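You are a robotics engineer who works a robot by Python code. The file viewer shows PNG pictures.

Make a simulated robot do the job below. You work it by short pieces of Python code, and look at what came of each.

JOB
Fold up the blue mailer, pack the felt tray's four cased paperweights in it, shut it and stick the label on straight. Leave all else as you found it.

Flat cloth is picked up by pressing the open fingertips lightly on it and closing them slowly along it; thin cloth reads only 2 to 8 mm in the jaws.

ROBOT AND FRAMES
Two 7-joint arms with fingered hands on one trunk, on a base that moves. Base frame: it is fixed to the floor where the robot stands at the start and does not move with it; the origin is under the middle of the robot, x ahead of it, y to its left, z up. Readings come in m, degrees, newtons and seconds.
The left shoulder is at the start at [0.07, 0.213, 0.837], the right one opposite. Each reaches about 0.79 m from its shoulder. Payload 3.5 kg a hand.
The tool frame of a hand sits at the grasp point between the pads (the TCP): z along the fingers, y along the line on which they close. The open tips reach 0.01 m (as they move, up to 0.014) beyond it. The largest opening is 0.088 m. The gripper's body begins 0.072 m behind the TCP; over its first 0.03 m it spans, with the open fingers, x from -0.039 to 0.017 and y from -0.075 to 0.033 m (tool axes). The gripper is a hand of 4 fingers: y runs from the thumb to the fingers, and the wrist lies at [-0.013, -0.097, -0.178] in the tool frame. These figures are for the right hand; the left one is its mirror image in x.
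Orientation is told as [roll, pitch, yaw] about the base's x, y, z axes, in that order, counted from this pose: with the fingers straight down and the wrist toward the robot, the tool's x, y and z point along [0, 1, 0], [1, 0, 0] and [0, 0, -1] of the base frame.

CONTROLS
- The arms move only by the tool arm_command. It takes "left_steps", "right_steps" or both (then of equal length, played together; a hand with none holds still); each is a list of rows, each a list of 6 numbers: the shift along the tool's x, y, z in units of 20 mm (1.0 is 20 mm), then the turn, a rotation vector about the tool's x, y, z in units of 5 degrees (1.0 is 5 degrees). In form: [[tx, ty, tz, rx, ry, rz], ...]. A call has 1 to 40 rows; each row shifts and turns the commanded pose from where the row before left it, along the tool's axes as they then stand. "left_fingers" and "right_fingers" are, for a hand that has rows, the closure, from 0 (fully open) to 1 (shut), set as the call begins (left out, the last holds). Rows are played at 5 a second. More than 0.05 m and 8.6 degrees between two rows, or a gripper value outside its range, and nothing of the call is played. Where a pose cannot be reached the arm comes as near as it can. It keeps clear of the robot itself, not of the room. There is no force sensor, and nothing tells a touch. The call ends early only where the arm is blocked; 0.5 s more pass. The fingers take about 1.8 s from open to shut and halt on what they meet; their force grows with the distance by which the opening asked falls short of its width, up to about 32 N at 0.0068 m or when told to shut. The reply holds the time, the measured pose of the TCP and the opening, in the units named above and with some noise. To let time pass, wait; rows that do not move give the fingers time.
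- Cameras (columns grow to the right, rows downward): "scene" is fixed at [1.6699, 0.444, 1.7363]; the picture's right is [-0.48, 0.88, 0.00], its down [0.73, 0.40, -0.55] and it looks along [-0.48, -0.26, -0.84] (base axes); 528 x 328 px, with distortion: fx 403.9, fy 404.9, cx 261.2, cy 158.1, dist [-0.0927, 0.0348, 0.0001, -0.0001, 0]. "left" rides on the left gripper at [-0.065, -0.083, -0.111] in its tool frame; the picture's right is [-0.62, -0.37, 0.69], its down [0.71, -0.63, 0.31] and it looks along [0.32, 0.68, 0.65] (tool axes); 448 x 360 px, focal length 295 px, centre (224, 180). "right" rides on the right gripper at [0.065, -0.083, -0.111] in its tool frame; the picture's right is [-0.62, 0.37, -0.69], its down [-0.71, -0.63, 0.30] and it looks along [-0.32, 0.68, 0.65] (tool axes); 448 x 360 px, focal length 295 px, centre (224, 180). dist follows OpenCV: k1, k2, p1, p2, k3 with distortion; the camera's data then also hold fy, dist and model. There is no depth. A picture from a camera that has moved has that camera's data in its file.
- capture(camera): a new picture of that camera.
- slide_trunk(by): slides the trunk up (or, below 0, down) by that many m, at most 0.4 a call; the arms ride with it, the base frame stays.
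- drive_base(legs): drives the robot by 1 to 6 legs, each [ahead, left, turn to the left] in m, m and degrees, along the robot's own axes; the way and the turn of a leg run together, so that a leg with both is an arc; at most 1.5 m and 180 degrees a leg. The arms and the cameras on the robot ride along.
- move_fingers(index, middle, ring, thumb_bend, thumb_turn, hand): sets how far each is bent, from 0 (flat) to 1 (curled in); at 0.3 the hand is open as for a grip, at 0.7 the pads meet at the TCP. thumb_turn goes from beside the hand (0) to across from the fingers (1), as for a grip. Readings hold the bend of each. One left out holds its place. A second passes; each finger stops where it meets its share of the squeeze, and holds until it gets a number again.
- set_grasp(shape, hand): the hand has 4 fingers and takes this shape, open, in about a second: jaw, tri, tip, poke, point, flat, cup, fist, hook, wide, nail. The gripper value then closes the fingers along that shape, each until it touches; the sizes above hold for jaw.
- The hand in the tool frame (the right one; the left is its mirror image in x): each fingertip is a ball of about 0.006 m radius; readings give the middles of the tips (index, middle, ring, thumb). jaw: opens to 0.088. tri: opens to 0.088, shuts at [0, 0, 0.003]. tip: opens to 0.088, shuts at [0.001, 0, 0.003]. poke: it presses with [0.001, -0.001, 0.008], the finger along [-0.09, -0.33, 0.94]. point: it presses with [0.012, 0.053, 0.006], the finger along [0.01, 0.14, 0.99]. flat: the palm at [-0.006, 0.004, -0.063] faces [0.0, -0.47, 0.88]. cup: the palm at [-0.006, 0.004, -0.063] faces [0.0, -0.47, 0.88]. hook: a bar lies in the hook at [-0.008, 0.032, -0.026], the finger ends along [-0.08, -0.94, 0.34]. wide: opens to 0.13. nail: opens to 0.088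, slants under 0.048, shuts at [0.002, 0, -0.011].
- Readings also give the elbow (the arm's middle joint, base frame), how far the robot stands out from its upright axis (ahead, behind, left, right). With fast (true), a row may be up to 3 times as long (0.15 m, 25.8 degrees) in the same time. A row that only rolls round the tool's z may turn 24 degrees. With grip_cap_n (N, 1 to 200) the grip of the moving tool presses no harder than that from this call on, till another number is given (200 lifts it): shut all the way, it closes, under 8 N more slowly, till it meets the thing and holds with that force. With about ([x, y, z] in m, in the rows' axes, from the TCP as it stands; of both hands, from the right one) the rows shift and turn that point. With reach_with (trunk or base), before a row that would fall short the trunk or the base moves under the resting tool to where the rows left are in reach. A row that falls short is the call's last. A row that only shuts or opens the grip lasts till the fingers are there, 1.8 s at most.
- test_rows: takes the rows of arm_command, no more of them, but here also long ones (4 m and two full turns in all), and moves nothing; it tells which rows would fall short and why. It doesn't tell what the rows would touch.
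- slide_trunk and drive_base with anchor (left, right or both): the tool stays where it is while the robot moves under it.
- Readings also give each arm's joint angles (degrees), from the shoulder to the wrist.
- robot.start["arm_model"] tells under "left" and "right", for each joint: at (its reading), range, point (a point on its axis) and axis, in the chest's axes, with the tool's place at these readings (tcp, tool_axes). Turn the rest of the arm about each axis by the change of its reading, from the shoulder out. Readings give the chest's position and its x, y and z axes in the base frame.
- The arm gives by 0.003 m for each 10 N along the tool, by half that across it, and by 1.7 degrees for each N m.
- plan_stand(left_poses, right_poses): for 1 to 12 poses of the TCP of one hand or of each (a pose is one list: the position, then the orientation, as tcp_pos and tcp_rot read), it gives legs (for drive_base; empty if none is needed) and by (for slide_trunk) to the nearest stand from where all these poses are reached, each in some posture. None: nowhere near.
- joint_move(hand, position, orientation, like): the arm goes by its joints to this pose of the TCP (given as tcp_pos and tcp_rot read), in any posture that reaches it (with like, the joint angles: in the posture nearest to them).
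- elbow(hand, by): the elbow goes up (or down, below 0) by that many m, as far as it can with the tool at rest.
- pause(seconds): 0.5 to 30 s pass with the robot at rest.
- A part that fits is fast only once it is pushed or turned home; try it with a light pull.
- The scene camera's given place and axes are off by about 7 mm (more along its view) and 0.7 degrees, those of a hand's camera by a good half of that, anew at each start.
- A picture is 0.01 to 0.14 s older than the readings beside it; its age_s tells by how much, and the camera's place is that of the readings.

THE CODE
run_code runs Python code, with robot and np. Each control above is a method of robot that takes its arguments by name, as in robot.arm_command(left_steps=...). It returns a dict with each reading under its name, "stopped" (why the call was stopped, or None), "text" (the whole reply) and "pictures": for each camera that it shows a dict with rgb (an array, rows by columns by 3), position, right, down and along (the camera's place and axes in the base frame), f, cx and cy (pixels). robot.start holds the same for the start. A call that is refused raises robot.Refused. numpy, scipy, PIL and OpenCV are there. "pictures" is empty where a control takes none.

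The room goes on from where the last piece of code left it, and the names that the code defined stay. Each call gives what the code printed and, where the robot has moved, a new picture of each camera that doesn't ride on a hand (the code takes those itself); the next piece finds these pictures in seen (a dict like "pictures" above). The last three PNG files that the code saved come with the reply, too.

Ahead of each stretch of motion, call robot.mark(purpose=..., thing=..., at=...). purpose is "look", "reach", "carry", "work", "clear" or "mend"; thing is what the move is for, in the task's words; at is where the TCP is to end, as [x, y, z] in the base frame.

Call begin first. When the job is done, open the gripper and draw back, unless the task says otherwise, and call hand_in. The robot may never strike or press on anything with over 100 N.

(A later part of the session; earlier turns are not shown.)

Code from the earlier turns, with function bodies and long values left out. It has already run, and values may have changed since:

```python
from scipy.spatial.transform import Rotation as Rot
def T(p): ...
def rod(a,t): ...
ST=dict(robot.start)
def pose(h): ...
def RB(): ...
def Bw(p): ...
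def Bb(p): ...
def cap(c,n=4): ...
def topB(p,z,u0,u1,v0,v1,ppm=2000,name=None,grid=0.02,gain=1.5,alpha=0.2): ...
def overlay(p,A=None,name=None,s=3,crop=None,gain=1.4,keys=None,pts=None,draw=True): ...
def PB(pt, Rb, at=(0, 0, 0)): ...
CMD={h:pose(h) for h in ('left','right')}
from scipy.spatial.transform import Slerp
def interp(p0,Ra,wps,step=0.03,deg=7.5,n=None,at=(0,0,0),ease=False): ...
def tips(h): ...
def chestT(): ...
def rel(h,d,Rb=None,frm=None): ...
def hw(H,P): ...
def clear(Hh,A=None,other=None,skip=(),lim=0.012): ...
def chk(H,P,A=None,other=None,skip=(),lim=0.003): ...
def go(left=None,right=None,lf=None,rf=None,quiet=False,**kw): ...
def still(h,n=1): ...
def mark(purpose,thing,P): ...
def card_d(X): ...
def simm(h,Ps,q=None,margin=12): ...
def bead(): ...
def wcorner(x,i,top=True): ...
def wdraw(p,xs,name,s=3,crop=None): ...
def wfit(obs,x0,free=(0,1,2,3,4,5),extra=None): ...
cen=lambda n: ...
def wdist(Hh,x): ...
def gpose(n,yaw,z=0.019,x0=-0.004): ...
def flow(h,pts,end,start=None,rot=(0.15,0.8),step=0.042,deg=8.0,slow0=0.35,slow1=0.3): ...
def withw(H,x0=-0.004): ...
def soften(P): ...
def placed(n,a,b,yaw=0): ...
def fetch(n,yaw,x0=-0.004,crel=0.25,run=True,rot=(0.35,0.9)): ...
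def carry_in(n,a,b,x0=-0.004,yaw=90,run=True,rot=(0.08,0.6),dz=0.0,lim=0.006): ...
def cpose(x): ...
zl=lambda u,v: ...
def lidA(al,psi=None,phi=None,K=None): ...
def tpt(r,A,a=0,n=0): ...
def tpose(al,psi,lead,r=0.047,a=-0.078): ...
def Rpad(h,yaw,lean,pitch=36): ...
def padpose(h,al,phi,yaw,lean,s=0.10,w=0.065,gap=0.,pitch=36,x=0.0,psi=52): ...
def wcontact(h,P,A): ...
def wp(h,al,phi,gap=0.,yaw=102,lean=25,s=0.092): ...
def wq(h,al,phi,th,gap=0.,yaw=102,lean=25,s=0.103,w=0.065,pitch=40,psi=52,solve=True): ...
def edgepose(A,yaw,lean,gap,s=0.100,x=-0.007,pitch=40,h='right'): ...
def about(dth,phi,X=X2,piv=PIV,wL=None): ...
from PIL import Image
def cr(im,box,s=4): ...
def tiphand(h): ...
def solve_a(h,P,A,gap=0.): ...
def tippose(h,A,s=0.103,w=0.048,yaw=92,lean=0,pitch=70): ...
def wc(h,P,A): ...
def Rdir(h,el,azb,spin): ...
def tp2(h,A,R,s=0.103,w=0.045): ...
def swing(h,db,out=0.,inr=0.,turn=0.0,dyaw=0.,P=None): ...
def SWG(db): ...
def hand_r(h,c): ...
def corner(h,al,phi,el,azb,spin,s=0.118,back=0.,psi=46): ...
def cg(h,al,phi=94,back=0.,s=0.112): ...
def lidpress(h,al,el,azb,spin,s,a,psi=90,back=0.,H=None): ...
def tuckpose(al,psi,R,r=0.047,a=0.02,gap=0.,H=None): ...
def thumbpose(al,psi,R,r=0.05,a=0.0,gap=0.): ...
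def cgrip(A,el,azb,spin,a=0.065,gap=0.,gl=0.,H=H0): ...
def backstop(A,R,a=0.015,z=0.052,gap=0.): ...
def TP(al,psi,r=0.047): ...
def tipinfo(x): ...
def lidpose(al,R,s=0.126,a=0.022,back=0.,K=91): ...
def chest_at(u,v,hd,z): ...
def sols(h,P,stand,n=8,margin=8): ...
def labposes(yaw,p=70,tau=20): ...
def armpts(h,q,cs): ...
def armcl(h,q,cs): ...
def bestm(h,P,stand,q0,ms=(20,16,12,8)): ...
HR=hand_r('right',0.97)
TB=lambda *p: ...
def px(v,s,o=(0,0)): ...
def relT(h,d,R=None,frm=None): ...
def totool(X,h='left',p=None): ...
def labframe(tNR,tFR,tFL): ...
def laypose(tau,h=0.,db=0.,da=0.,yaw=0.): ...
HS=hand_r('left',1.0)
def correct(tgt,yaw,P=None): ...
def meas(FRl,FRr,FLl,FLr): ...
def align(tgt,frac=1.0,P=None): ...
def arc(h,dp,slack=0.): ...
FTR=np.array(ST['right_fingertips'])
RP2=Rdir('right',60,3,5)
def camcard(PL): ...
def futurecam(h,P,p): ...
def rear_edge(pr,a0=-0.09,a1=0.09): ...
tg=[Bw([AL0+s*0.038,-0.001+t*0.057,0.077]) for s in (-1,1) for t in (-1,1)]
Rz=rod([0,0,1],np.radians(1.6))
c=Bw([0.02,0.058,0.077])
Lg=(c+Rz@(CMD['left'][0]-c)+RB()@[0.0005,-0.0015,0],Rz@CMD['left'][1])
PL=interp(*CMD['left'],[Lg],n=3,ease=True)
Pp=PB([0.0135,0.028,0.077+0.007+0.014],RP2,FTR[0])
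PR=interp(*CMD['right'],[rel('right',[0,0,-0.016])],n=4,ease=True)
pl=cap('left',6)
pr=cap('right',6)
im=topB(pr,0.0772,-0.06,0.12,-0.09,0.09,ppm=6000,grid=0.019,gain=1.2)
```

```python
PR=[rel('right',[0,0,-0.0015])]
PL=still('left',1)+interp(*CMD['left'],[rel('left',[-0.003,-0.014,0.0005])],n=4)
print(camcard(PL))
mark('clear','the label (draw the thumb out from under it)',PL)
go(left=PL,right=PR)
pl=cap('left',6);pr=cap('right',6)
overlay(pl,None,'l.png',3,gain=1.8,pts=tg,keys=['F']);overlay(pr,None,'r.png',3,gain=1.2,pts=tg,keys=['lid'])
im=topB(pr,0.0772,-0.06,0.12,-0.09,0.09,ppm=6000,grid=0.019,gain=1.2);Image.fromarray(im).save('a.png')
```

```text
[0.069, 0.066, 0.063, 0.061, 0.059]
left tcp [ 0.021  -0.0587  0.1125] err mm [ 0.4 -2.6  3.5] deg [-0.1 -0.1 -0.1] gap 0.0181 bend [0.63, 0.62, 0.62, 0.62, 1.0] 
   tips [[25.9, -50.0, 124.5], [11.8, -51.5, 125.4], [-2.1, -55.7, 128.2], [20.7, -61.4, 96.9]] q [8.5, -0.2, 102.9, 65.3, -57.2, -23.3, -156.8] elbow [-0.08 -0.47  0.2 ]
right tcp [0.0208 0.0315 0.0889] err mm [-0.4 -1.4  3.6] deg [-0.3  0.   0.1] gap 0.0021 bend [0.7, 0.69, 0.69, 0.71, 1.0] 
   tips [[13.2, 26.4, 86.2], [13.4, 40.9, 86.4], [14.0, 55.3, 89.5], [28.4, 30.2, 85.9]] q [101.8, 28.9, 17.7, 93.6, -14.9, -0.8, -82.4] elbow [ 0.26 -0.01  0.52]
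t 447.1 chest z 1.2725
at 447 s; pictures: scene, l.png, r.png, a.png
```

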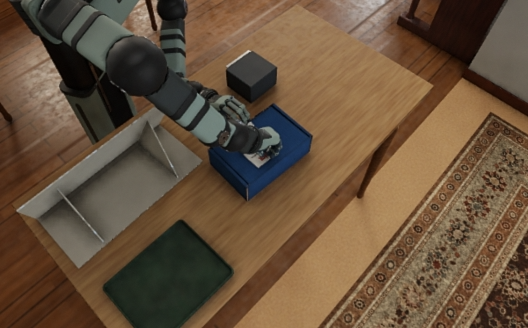

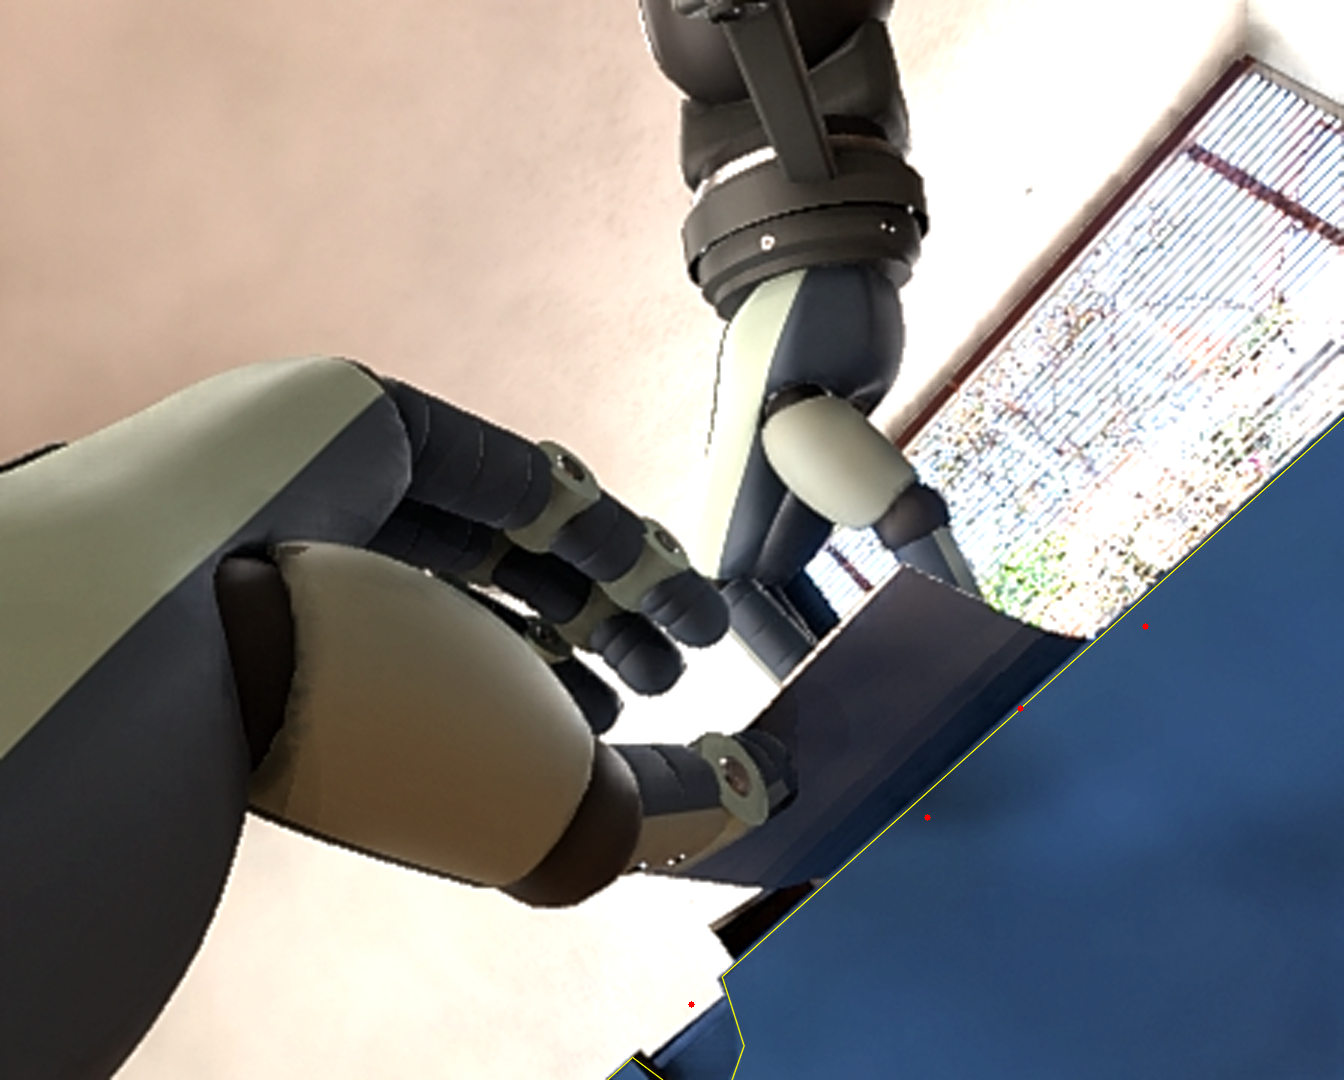

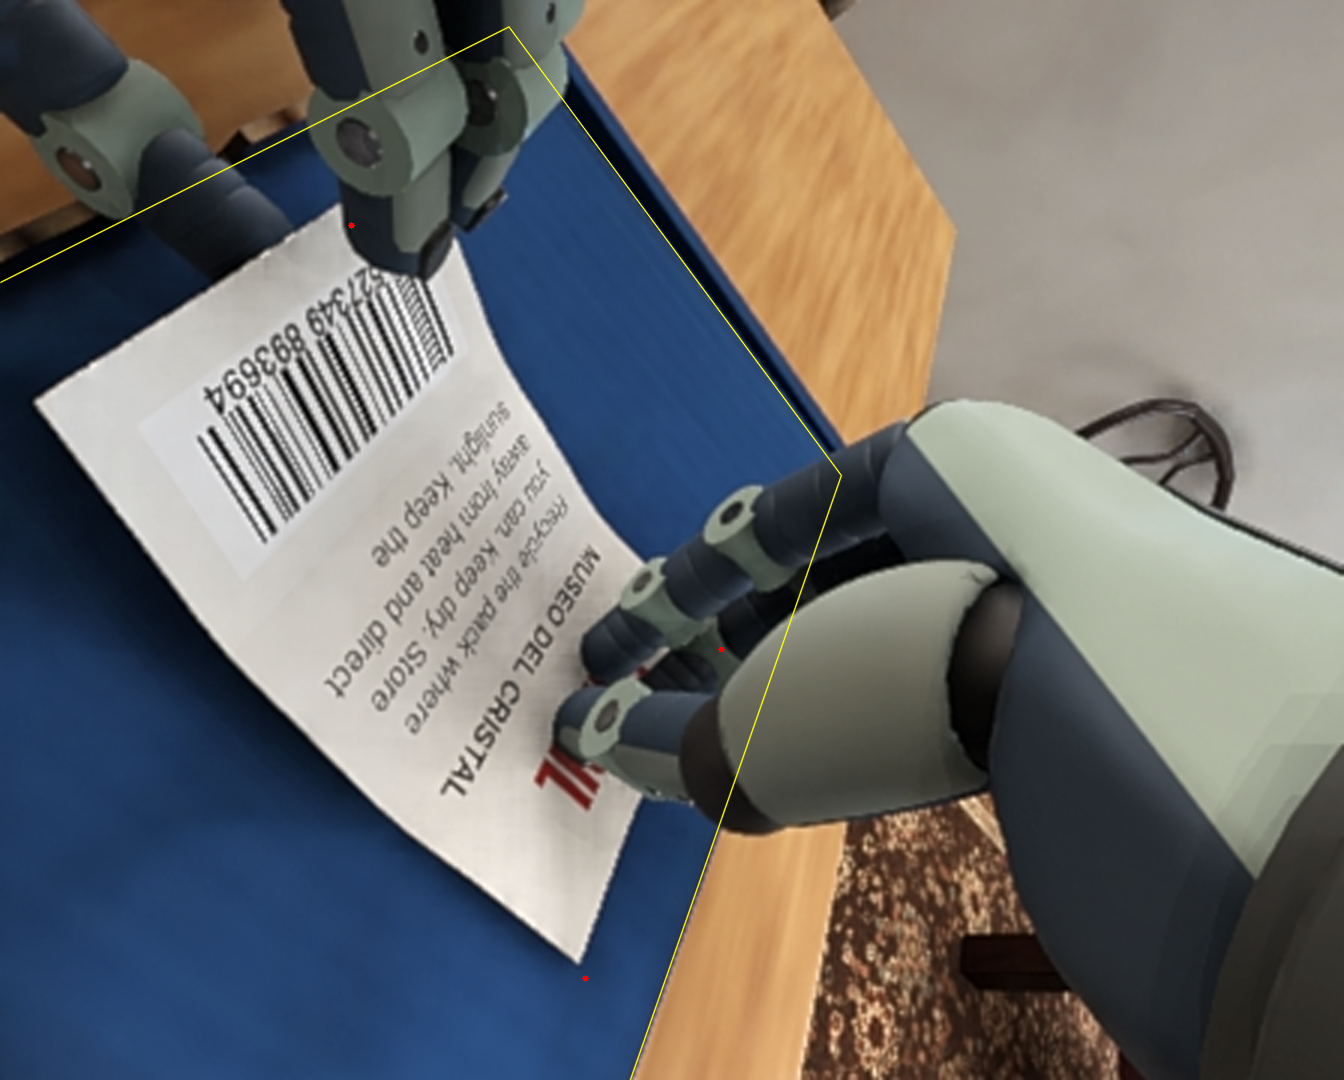

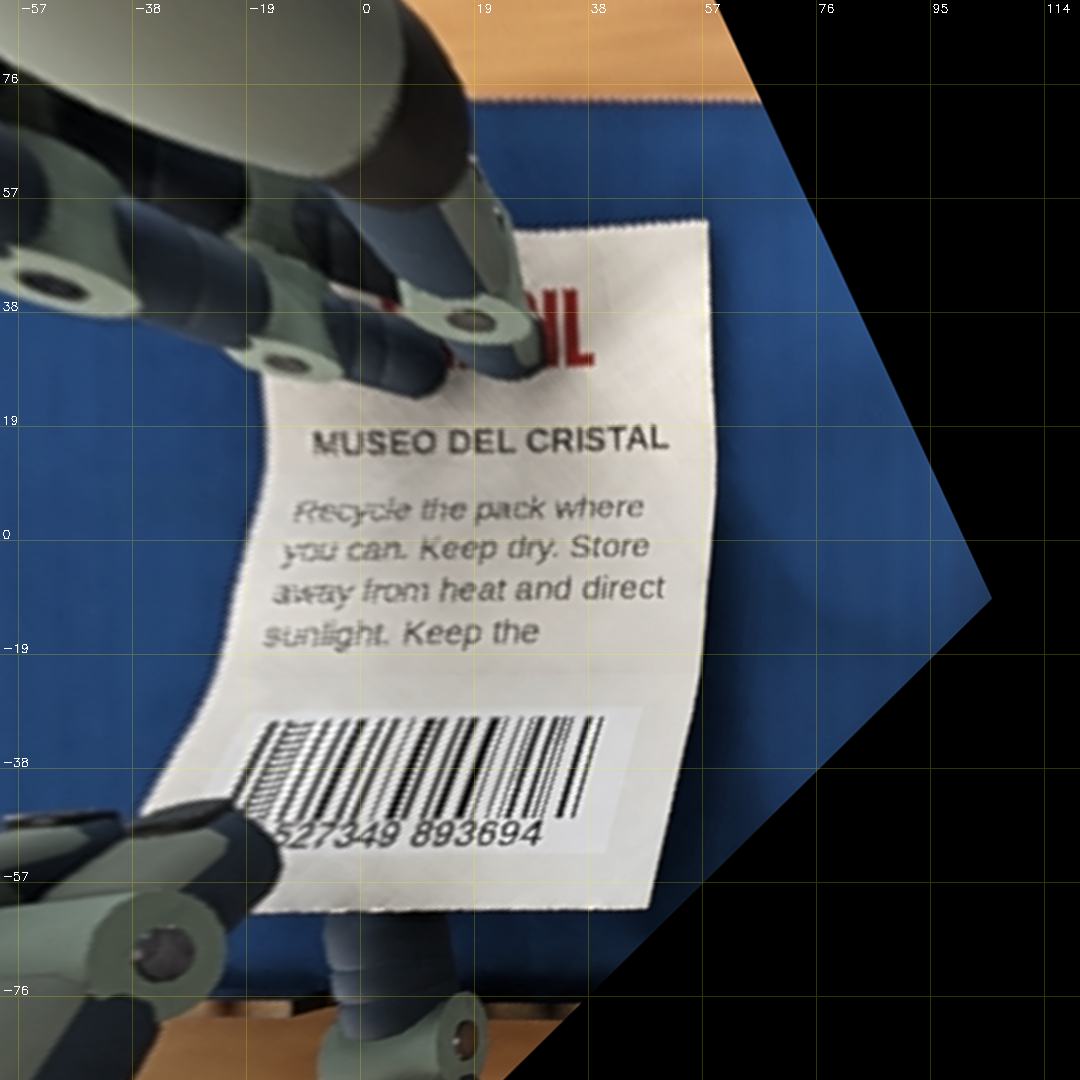

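```python
PL=interp(*CMD['left'],[rel('left',[-0.009,-0.018,0.0])],n=3)
print(camcard(PL))
mark('clear','the label (draw the thumb out from under it)',PL)
go(left=PL)
pl=cap('left',6);pr=cap('right',6)
overlay(pl,None,'l.png',3,gain=1.8,pts=tg,keys=['F']);overlay(pr,None,'r.png',3,gain=1.2,pts=tg,keys=['lid'])
im=topB(pr,0.0765,-0.06,0.12,-0.09,0.09,ppm=6000,grid=0.019,gain=1.2);Image.fromarray(im).save('a.png')
```

```text
[0.056, 0.053, 0.052]
left tcp [ 0.0121 -0.0755  0.1128] err mm [ 0.6 -1.3  3.8] deg [-0.1 -0.1 -0.1] gap 0.0179 bend [0.63, 0.62, 0.62, 0.63, 1.0] 
   tips [[17.0, -66.7, 124.8], [2.9, -68.2, 125.7], [-11.0, -72.5, 128.5], [11.8, -78.2, 97.2]] q [7.5, 3.6, 101.3, 69.9, -58.6, -22.6, -157.1] elbow [-0.09 -0.5   0.2 ]
right tcp [0.0202 0.0316 0.0871] err mm [-1.  -1.2  1.8] deg [-0.3  0.   0.1] gap 0.0037 bend [0.71, 0.7, 0.69, 0.67, 1.0] 
   tips [[16.4, 27.0, 84.1], [13.7, 40.8, 84.0], [13.5, 55.5, 87.7], [25.2, 31.8, 85.3]] q [101.6, 28.9, 17.7, 93.5, -15.0, -0.8, -82.5] elbow [ 0.26 -0.01  0.52]
t 448.4 chest z 1.2724
at 448 s; pictures: scene, l.png, r.png, a.png
```

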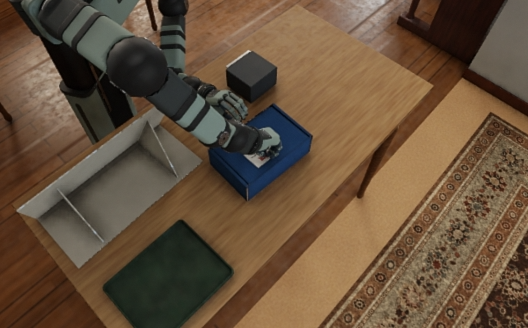

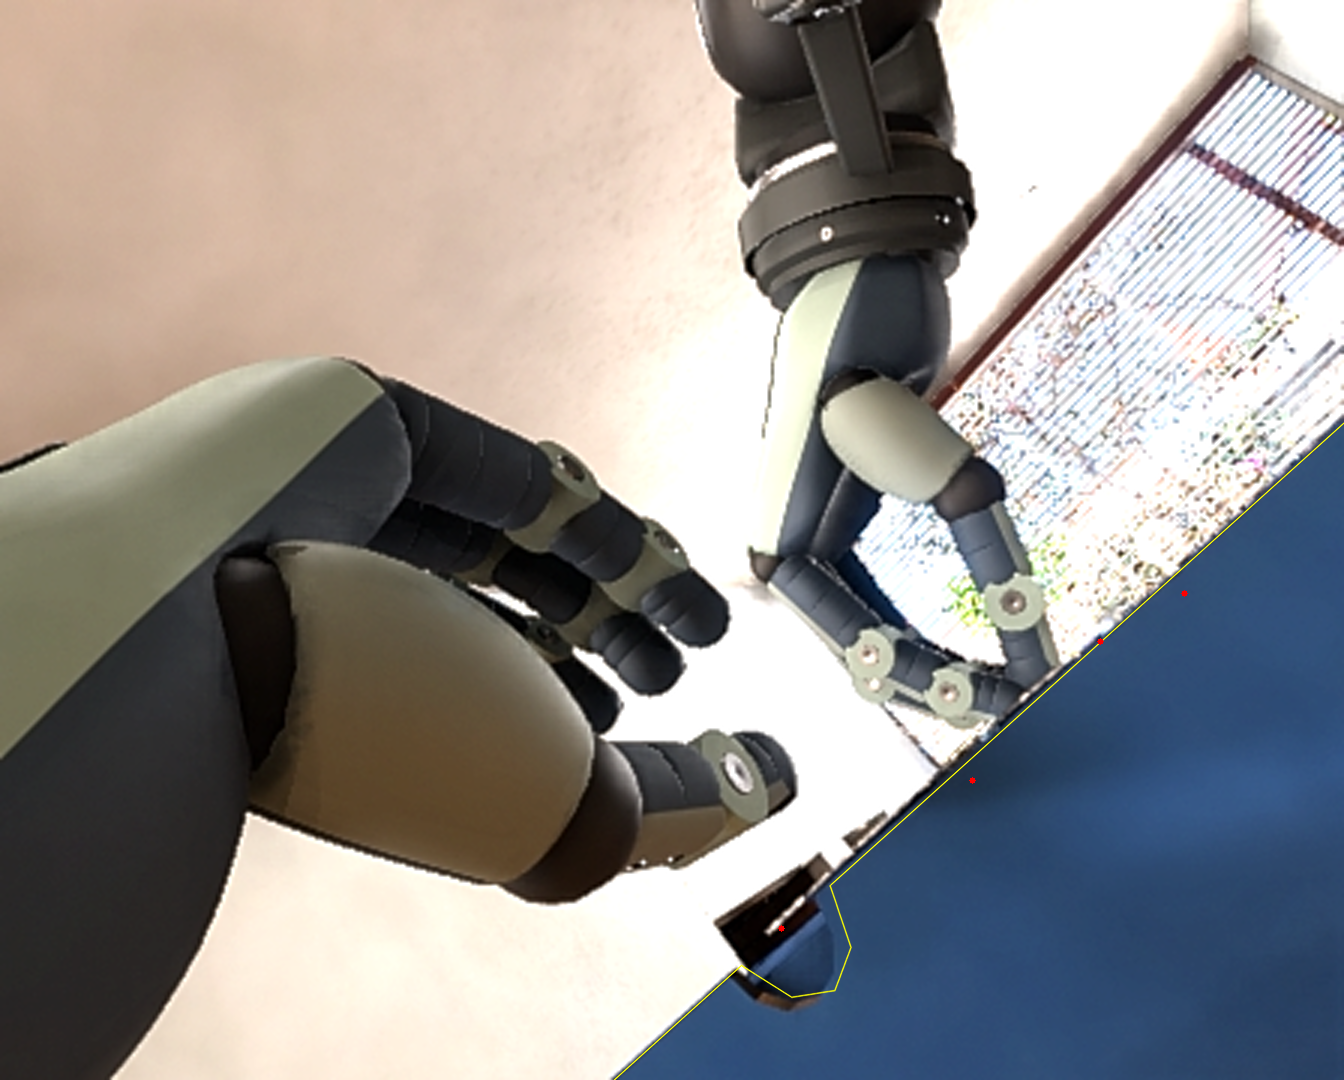

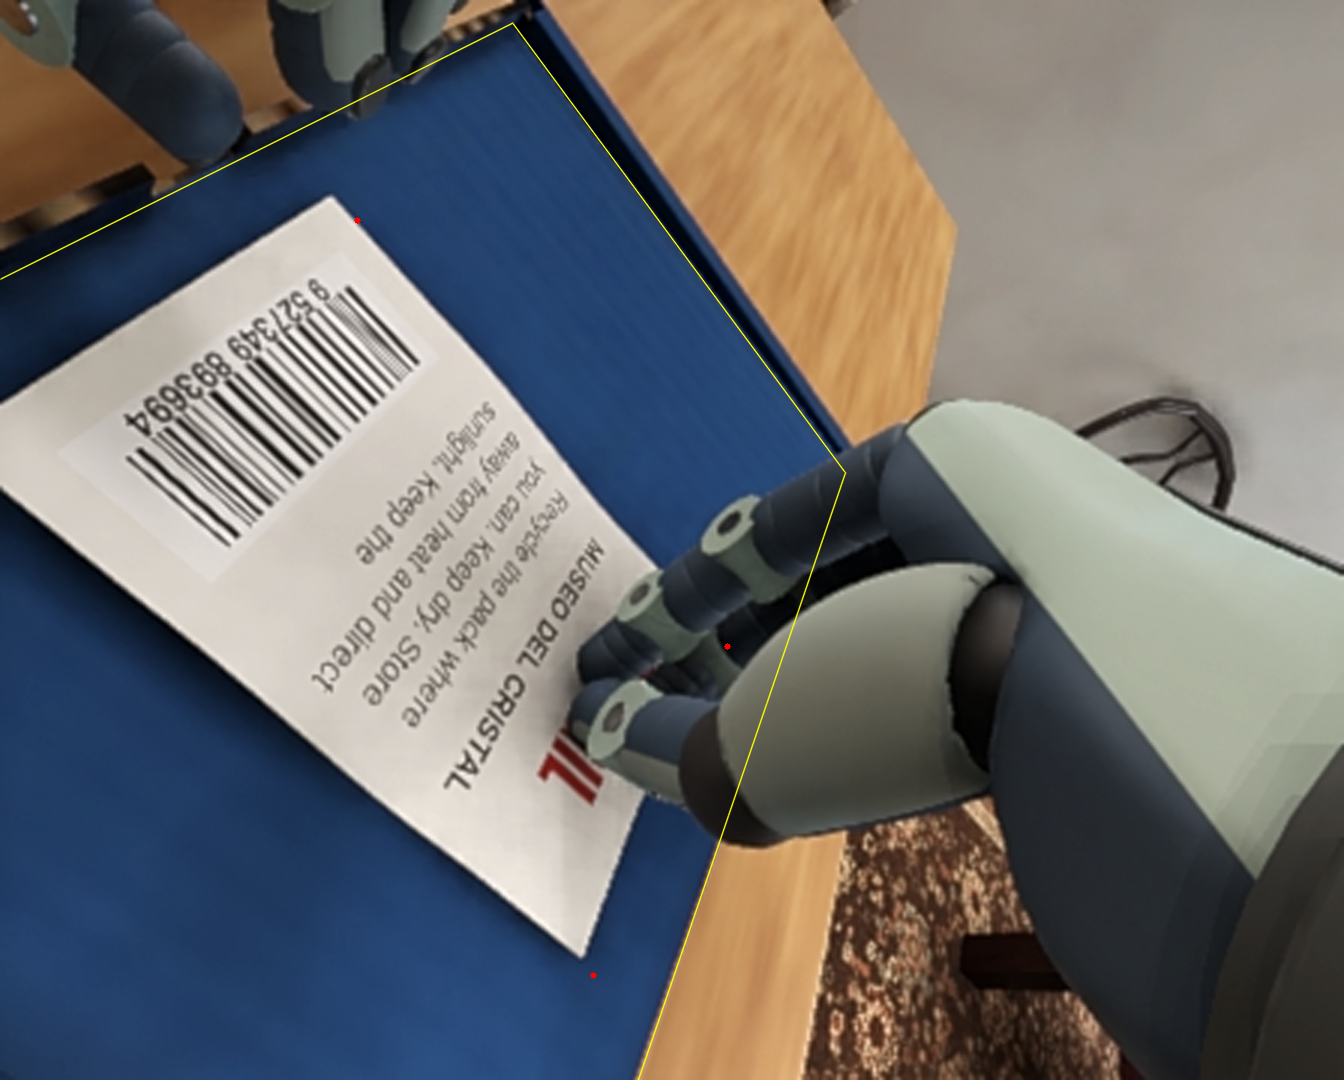

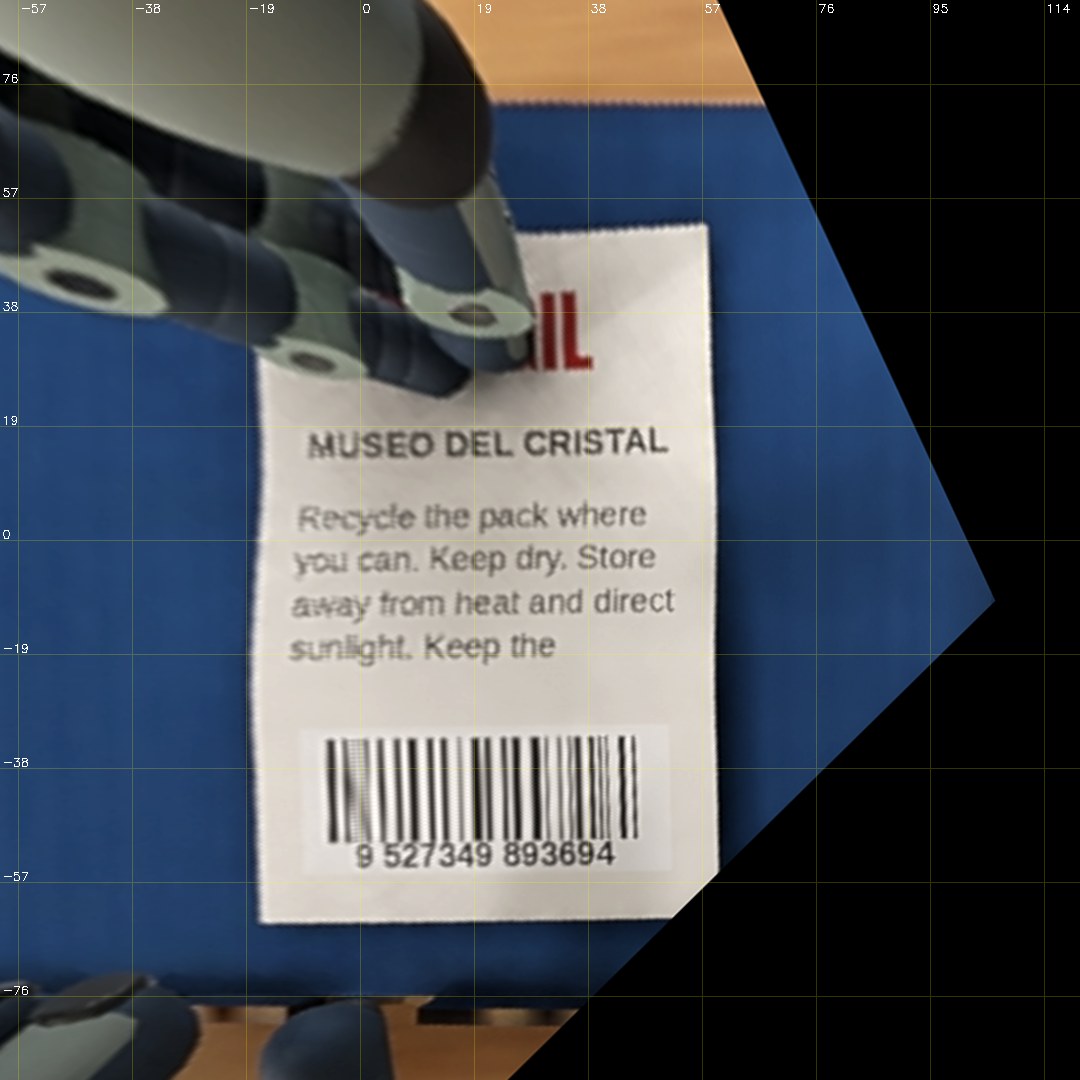

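```python
Lend=(rel('left',[-0.06,-0.05,0.042])[0],rod([0,0,1],np.radians(-8))@CMD['left'][1])
p0=Bb(CMD['left'][0])
PL=flow('left',[p0+[-0.025,-0.012,0.02]],Lend,rot=(0.1,0.9),step=0.03)
print(len(PL),camcard(PL),[round(armcl('left',s[1],chestT()),3) for s in simm('left',PL)],chk(hand_r('left',0.),PL[2:],lim=0.015))
RW=CMD['right'][1]
def dabpose(a,b,h=0.):
    z=0.0877+(b-0.03)*0.024+h;return Bw([a+0.002,b-0.0015,z]),RW
def dab(a,b,lift=0.011):
    p=Bb(CMD['right'][0]);P=dabpose(a,b);q=Bb(P[0])
    return [(Bw([p[0]+0.08*(q[0]-p[0]),p[1]+0.08*(q[1]-p[1]),p[2]+lift*0.75]),RW),(Bw([(p[0]+q[0])/2,(p[1]+q[1])/2,max(p[2],q[2])+lift]),RW),(Bw([q[0]-0.06*(q[0]-p[0]),q[1]-0.06*(q[1]-p[1]),q[2]+lift*0.85]),RW),dabpose(a,b,0.0035),P,P]
PR=dab(0.040,0.032,0.013)
print([Bb(p[0]).round(4).tolist() for p in PR])
for a,b in [(0.04,-0.044),(0.002,-0.044)]:
    P=dabpose(a,b);s=simm('right',[P])[0];print(s[0],s[2],card_d(T(P[0]+P[1]@[0.071,-0.094,-0.123])+[0.005,0.008,0]),clear(hw(HR,P),other=hw(hand_r('left',0.),Lend),lim=0.05).get('index-hand'))
```

```text
6 [0.055, 0.064, 0.084, 0.103, 0.116, 0.123] [np.float64(0.038), np.float64(0.04), np.float64(0.025), np.float64(0.018), np.float64(0.012), np.float64(0.012)] {}
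[[0.0229, 0.0327, 0.095], [0.0316, 0.0317, 0.1007], [0.0408, 0.0306, 0.0988], [0.042, 0.0305, 0.0912], [0.042, 0.0305, 0.0877], [0.042, 0.0305, 0.0877]]
0.00020036640019540104 0.044180974811373994 [0.04712072] None
8.74957464349653e-07 0.048979771851201684 [0.05619423] None
at 448 s; pictures: none, as the robot has not moved
```

```python
Lend=(rel('left',[-0.05,-0.05,0.055])[0],rod([0,0,1],np.radians(-3))@CMD['left'][1])
PL=flow('left',[p0+[-0.024,-0.012,0.024]],Lend,rot=(0.1,0.9),step=0.03)
cl=[round(float(armcl('left',s[1],chestT())),3) for s in simm('left',PL)];print(len(PL),camcard(PL),cl)
def dabpose(a,b,h=0.,az=0.):
    z=0.0877+(b-0.03)*0.024+h;Rz=rod([0,0,1],np.radians(az));return Bw(np.array([a,b,z])+Rz@[0.002,-0.0015,0]),Rz@RW
def dab(a,b,az=0.,lift=0.011,frm=None,dz=0.):
    S0=frm or CMD['right'];p=Bb(S0[0]);P=dabpose(a,b,dz,az);q=Bb(P[0]);sl=Slerp([0,1],Rot.from_matrix([S0[1],P[1]]))
    f=lambda t,z:(Bw([*(p[:2]+t*(q[:2]-p[:2])),z]),sl(t).as_matrix())
    return [f(0.08,p[2]+lift*0.75),f(0.5,max(p[2],q[2])+lift),f(0.94,q[2]+lift*0.85),dabpose(a,b,dz+0.0035,az),P,P]
for a,b,az in [(0.04,-0.006,12),(0.04,-0.044,24),(0.002,-0.044,24)]:
    P=dabpose(a,b,0.012,az);s=simm('right',[P])[0];print(round(s[0],4),s[1].round(0),round(s[2],3),card_d(T(P[0]+P[1]@[0.071,-0.094,-0.123])+[0.005,0.008,0]))
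PR=dab(0.040,0.032,0,0.012)
if min(cl)>0.02 and min(camcard(PL))>0.05:
    mark('work','the label (press it on, far right part)',PR)
    go(left=PL,right=PR,lf=0.0)
    pl=cap('left',6);pr=cap('right',6)
    overlay(pl,None,'l.png',3,gain=1.5,draw=False);overlay(pr,None,'r.png',3,gain=1.2,draw=False)
    im=topB(pr,0.0765,-0.06,0.12,-0.09,0.09,ppm=6000,grid=0.019,gain=1.2);Image.fromarray(im).save('a.png')
```

```text
6 [0.054, 0.061, 0.073, 0.085, 0.095, 0.101] [0.039, 0.044, 0.039, 0.037, 0.039, 0.04]
0.0 [106.  30.  13. 100. -18.  -5. -93.] 0.104 [0.09248594]
0.0003 [ 106.   27.   11.  103.  -20.   -9. -101.] 0.087 [0.08045948]
0.0 [104.  22.  16.  99. -18.  -9. -96.] 0.091 [0.08263518]
left tcp [-0.0395 -0.1245  0.1677] err mm [-1.  -0.3  3.7] deg [-0.   0.2 -0. ] gap 0.0831 bend [0.3, 0.3, 0.3, 0.34, 0.97] 
   tips [[-34.8, -105.8, 212.5], [-48.1, -103.5, 213.1], [-62.3, -108.3, 215.3], [-40.2, -141.1, 121.1]] q [10.4, 23.9, 95.5, 97.8, -59.1, -14.2, -161.5] elbow [-0.19 -0.54  0.22]
right tcp [0.0414 0.0295 0.0883] err mm [-0.6 -1.   0.6] deg [-0.2  0.   0.1] gap 0.0029 bend [0.68, 0.69, 0.69, 0.68, 1.0] 
   tips [[33.6, 24.9, 84.6], [33.8, 38.2, 85.2], [34.6, 53.3, 88.9], [49.2, 29.5, 86.0]] q [102.6, 32.5, 16.6, 96.4, -15.2, -0.5, -85.9] elbow [ 0.28 -0.02  0.52]
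t 450.1 chest z 1.2735
at 450 s; pictures: scene, l.png, r.png, a.png
```

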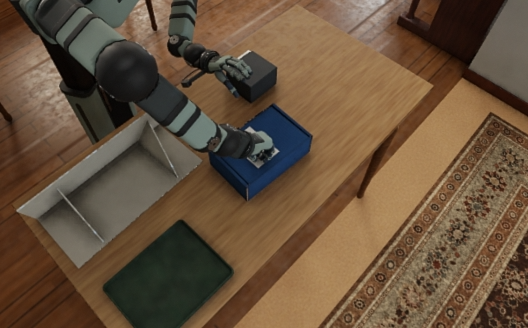

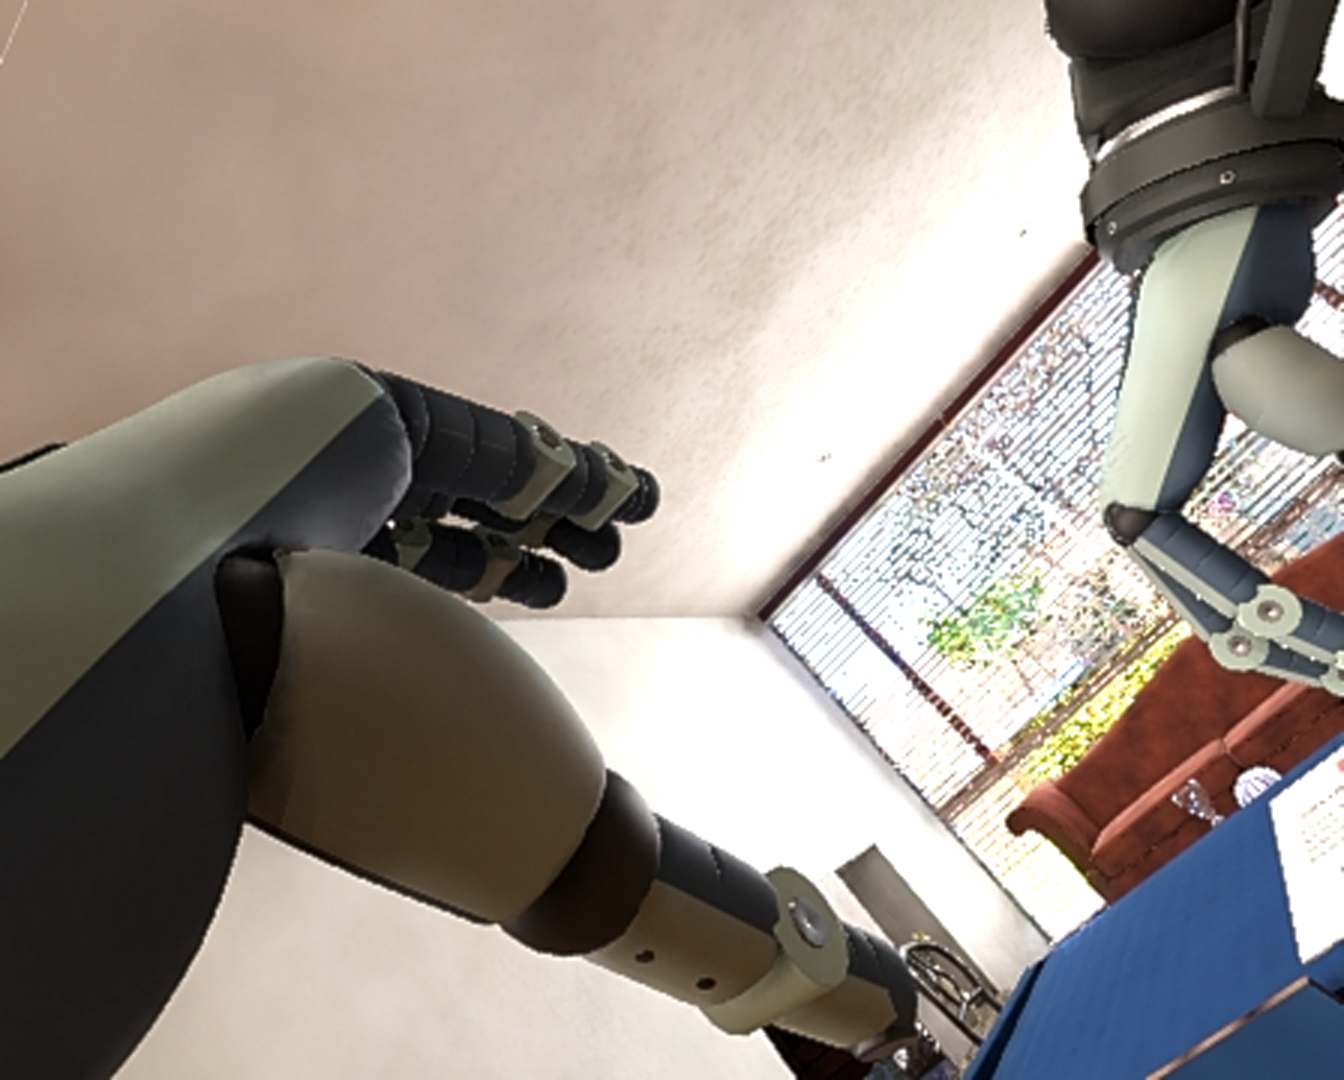

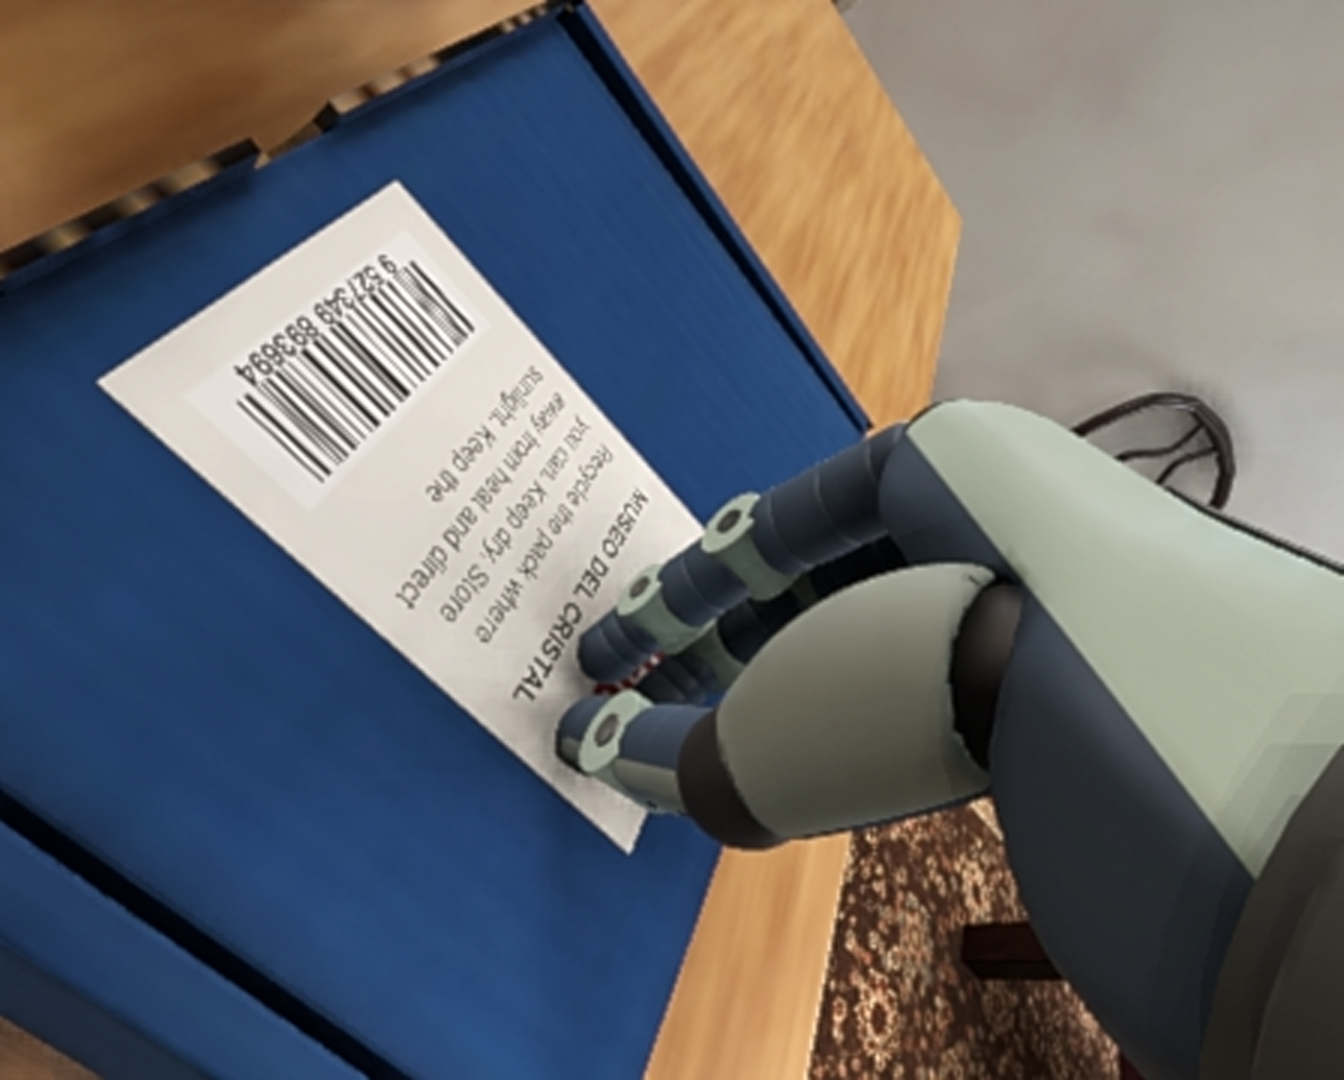

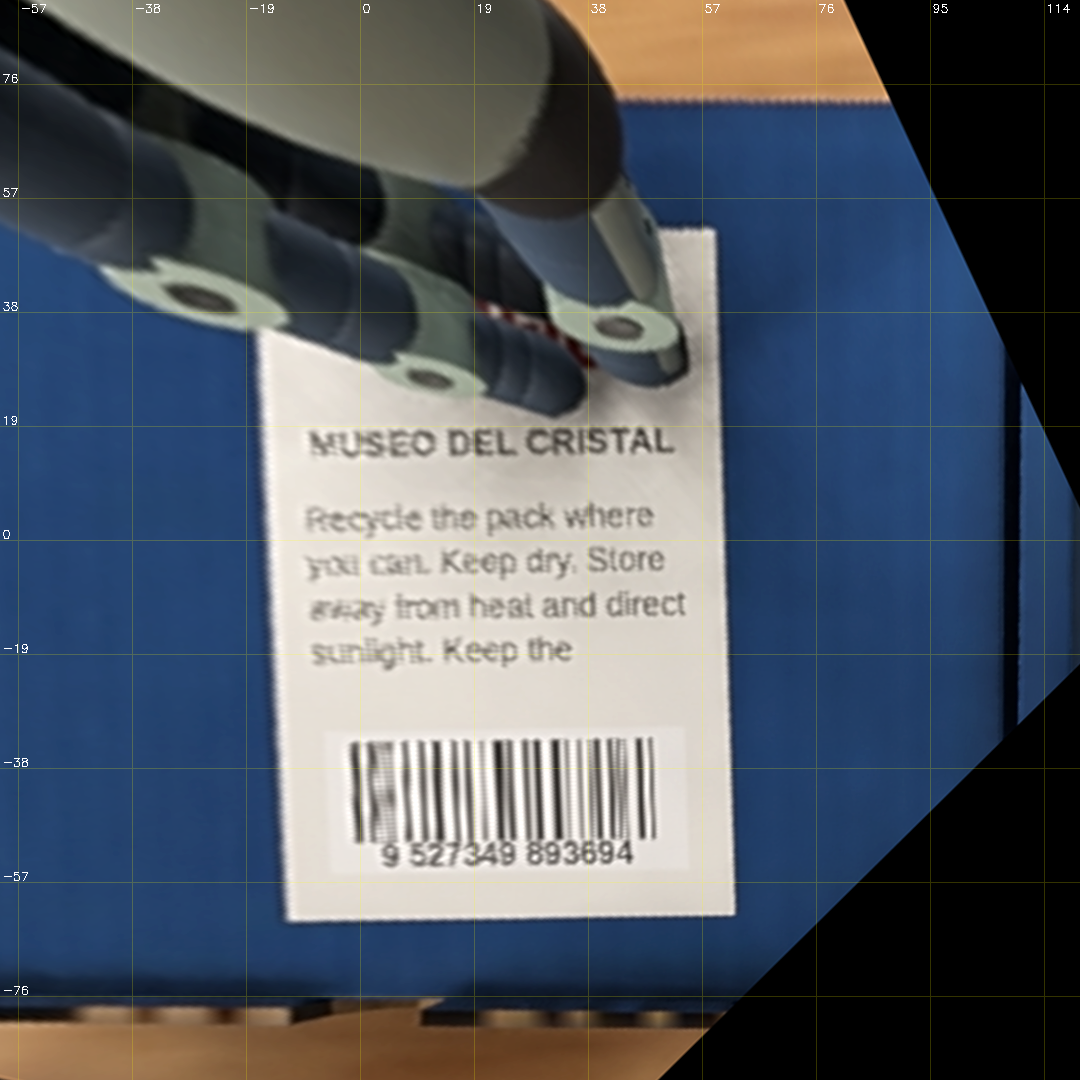

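```python
pics=[]
for a,b,az,dz in [(0.003,0.0325,2,-0.0003),(0.003,-0.0055,12,-0.0005),(0.041,-0.0055,16,-0.0005)]:
    PR=dab(a,b,az,0.011,dz=dz)
    mark('work','the label (press it on)',PR)
    r=go(right=PR,quiet=True)
    e=Bb(pose('right')[0])-Bb(CMD['right'][0]);print(a,b,'err',(e*1e3).round(1),'tips z',(tips('right')[:,2]*1e3).round(1),ST['right_bend'])
    pr=cap('right',3);pics.append(topB(pr,0.076,-0.04,0.09,-0.085,0.085,ppm=4000,grid=0.019,gain=1.2))
    if r['stopped']: break
Image.fromarray(np.hstack(pics)).save('a.png');overlay(pr,None,'r.png',3,gain=1.2,draw=False)
```

```text
0.003 0.0325 err [-1.1 -1.5  2. ] tips z [85.8 86.4 90.1 87.2] [0.68, 0.69, 0.69, 0.68, 1.0]
0.003 -0.0055 err [-1.5 -2.7  0.9] tips z [83.5 84.1 87.8 84.9] [0.68, 0.69, 0.69, 0.68, 1.0]
0.041 -0.0055 err [-0.6 -1.6  1. ] tips z [83.6 84.3 88.  84.4] [0.68, 0.69, 0.69, 0.69, 1.0]
at 454 s; pictures: scene, a.png, r.png
```

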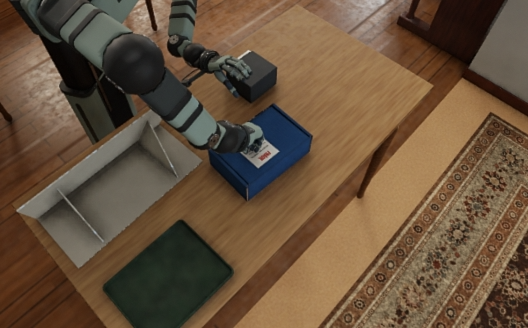

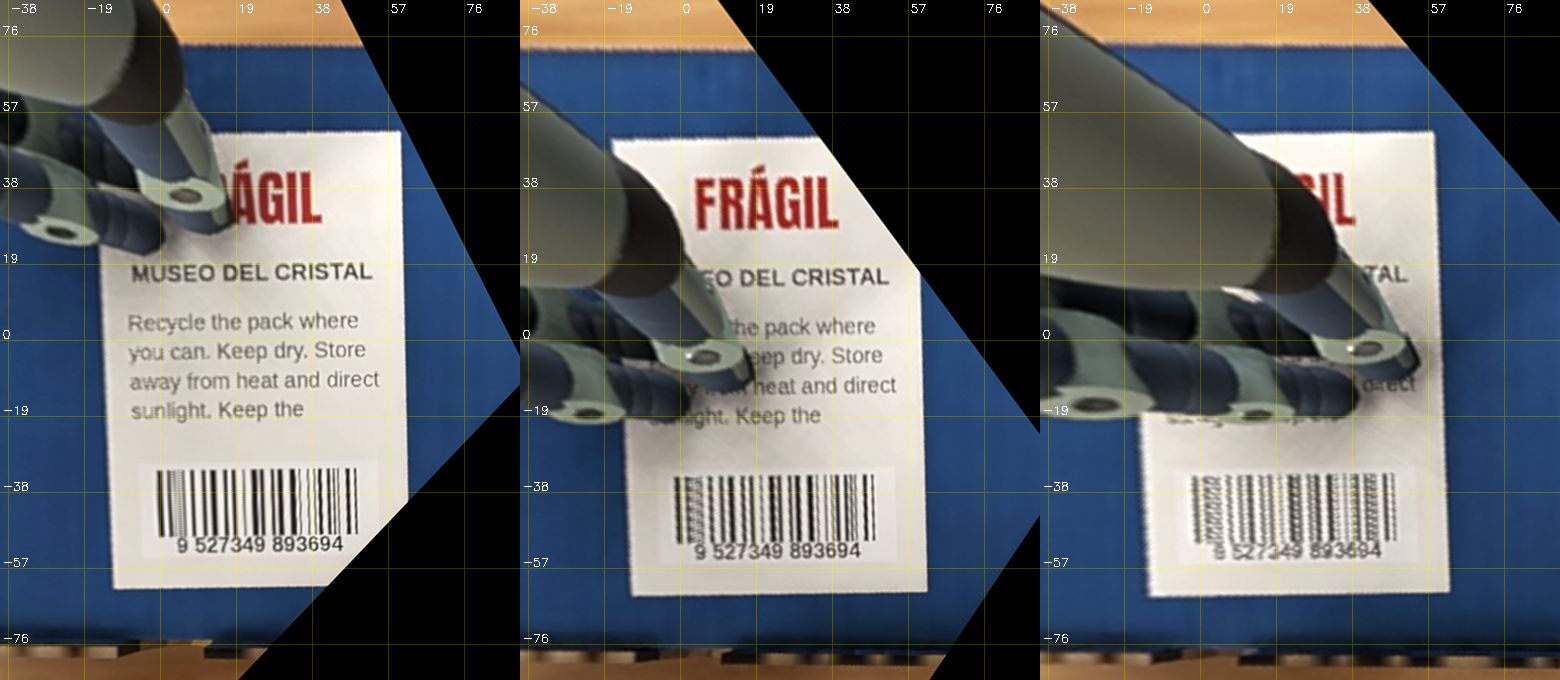

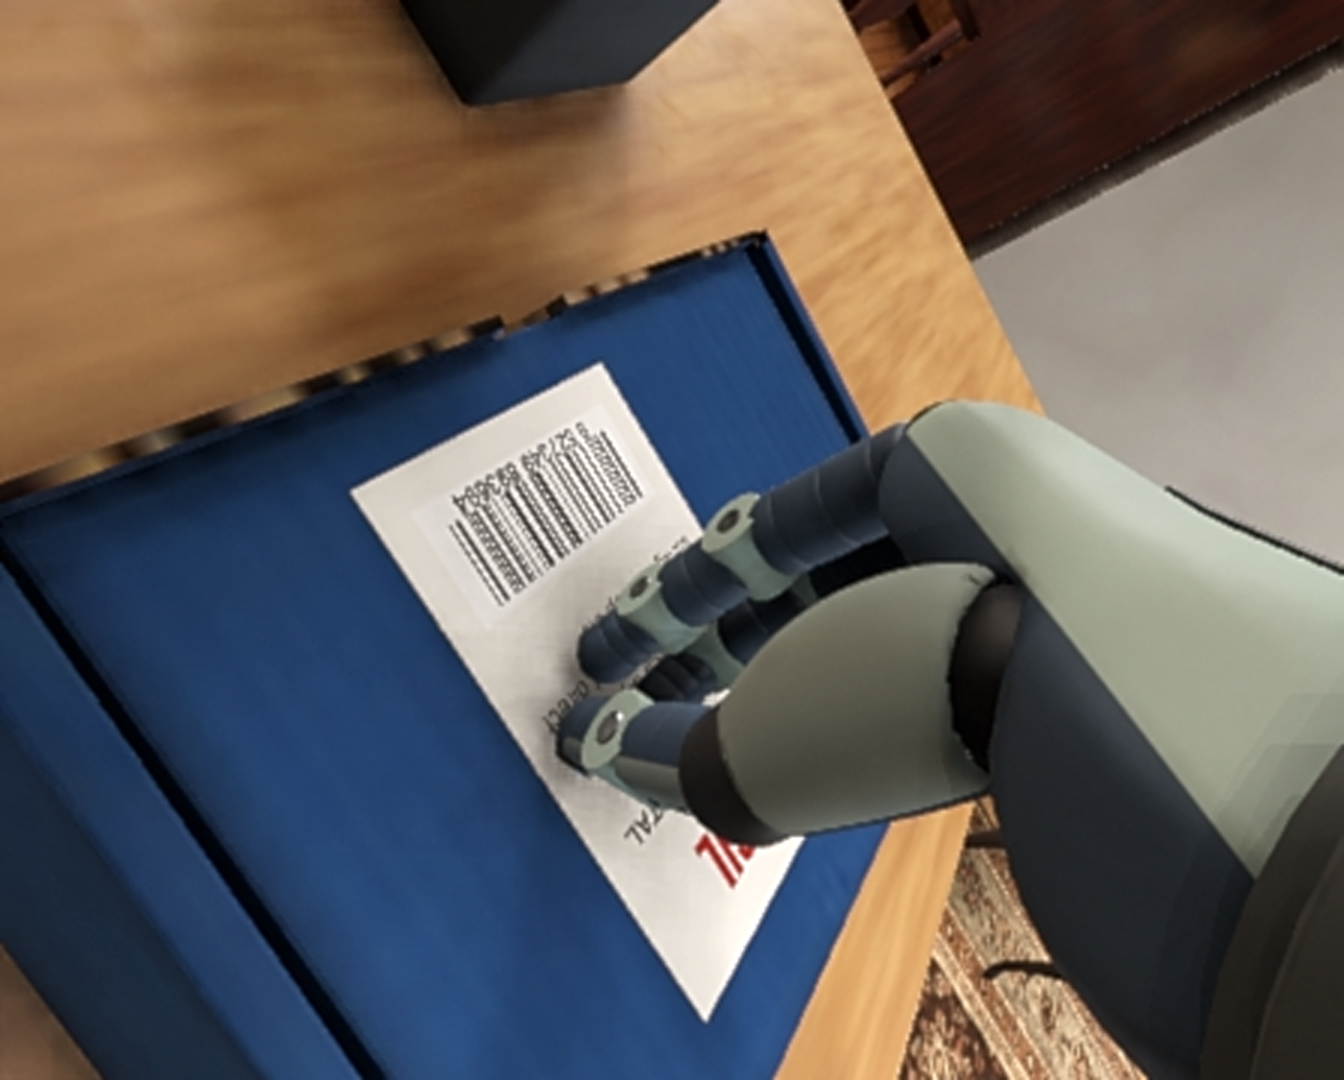

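```python
pics=[]
for a,b,az,dz in [(0.0415,-0.0425,26,-0.001),(0.0045,-0.0425,26,-0.001)]:
    PR=dab(a,b,az,0.011,dz=dz)
    cc=[float(card_d(T(P[0]+P[1]@[0.071,-0.094,-0.123])+[0.005,0.008,0])[0]) for P in PR];ca=[s[2] for s in simm('right',PR)];print(round(min(cc),3),round(min(ca),3))
    if min(cc)<0.06 or min(ca)<0.05: break
    mark('work','the label (press it on)',PR)
    r=go(right=PR,quiet=True)
    e=Bb(pose('right')[0])-Bb(CMD['right'][0]);print(a,b,'err',(e*1e3).round(1),'tips z',(tips('right')[:,2]*1e3).round(1),ST['right_bend'],T(ST['right_elbow']).round(2))
    pr=cap('right',4);pics.append(topB(pr,0.0755,-0.04,0.12,-0.085,0.085,ppm=4500,grid=0.019,gain=1.2))
    if r['stopped']: break
Image.fromarray(np.hstack(pics)).save('a.png');overlay(pr,None,'r.png',3,gain=1.2,draw=False)
ps=cap('scene',12);overlay(ps,None,'s.png',10,(200,90,320,210),gain=1.1,draw=False)
```

```text
0.088 0.09
0.0415 -0.0425 err [-0.1 -0.6  1. ] tips z [82.2 82.9 86.7 83.2] [0.68, 0.69, 0.69, 0.69, 1.0] [0.85 0.36 0.53]
0.087 0.092
0.0045 -0.0425 err [ 0.7 -2.7  1.2] tips z [82.4 83.1 86.9 84.1] [0.68, 0.69, 0.69, 0.69, 1.0] [0.82 0.36 0.52]
at 457 s; pictures: scene, a.png, r.png, s.png
```

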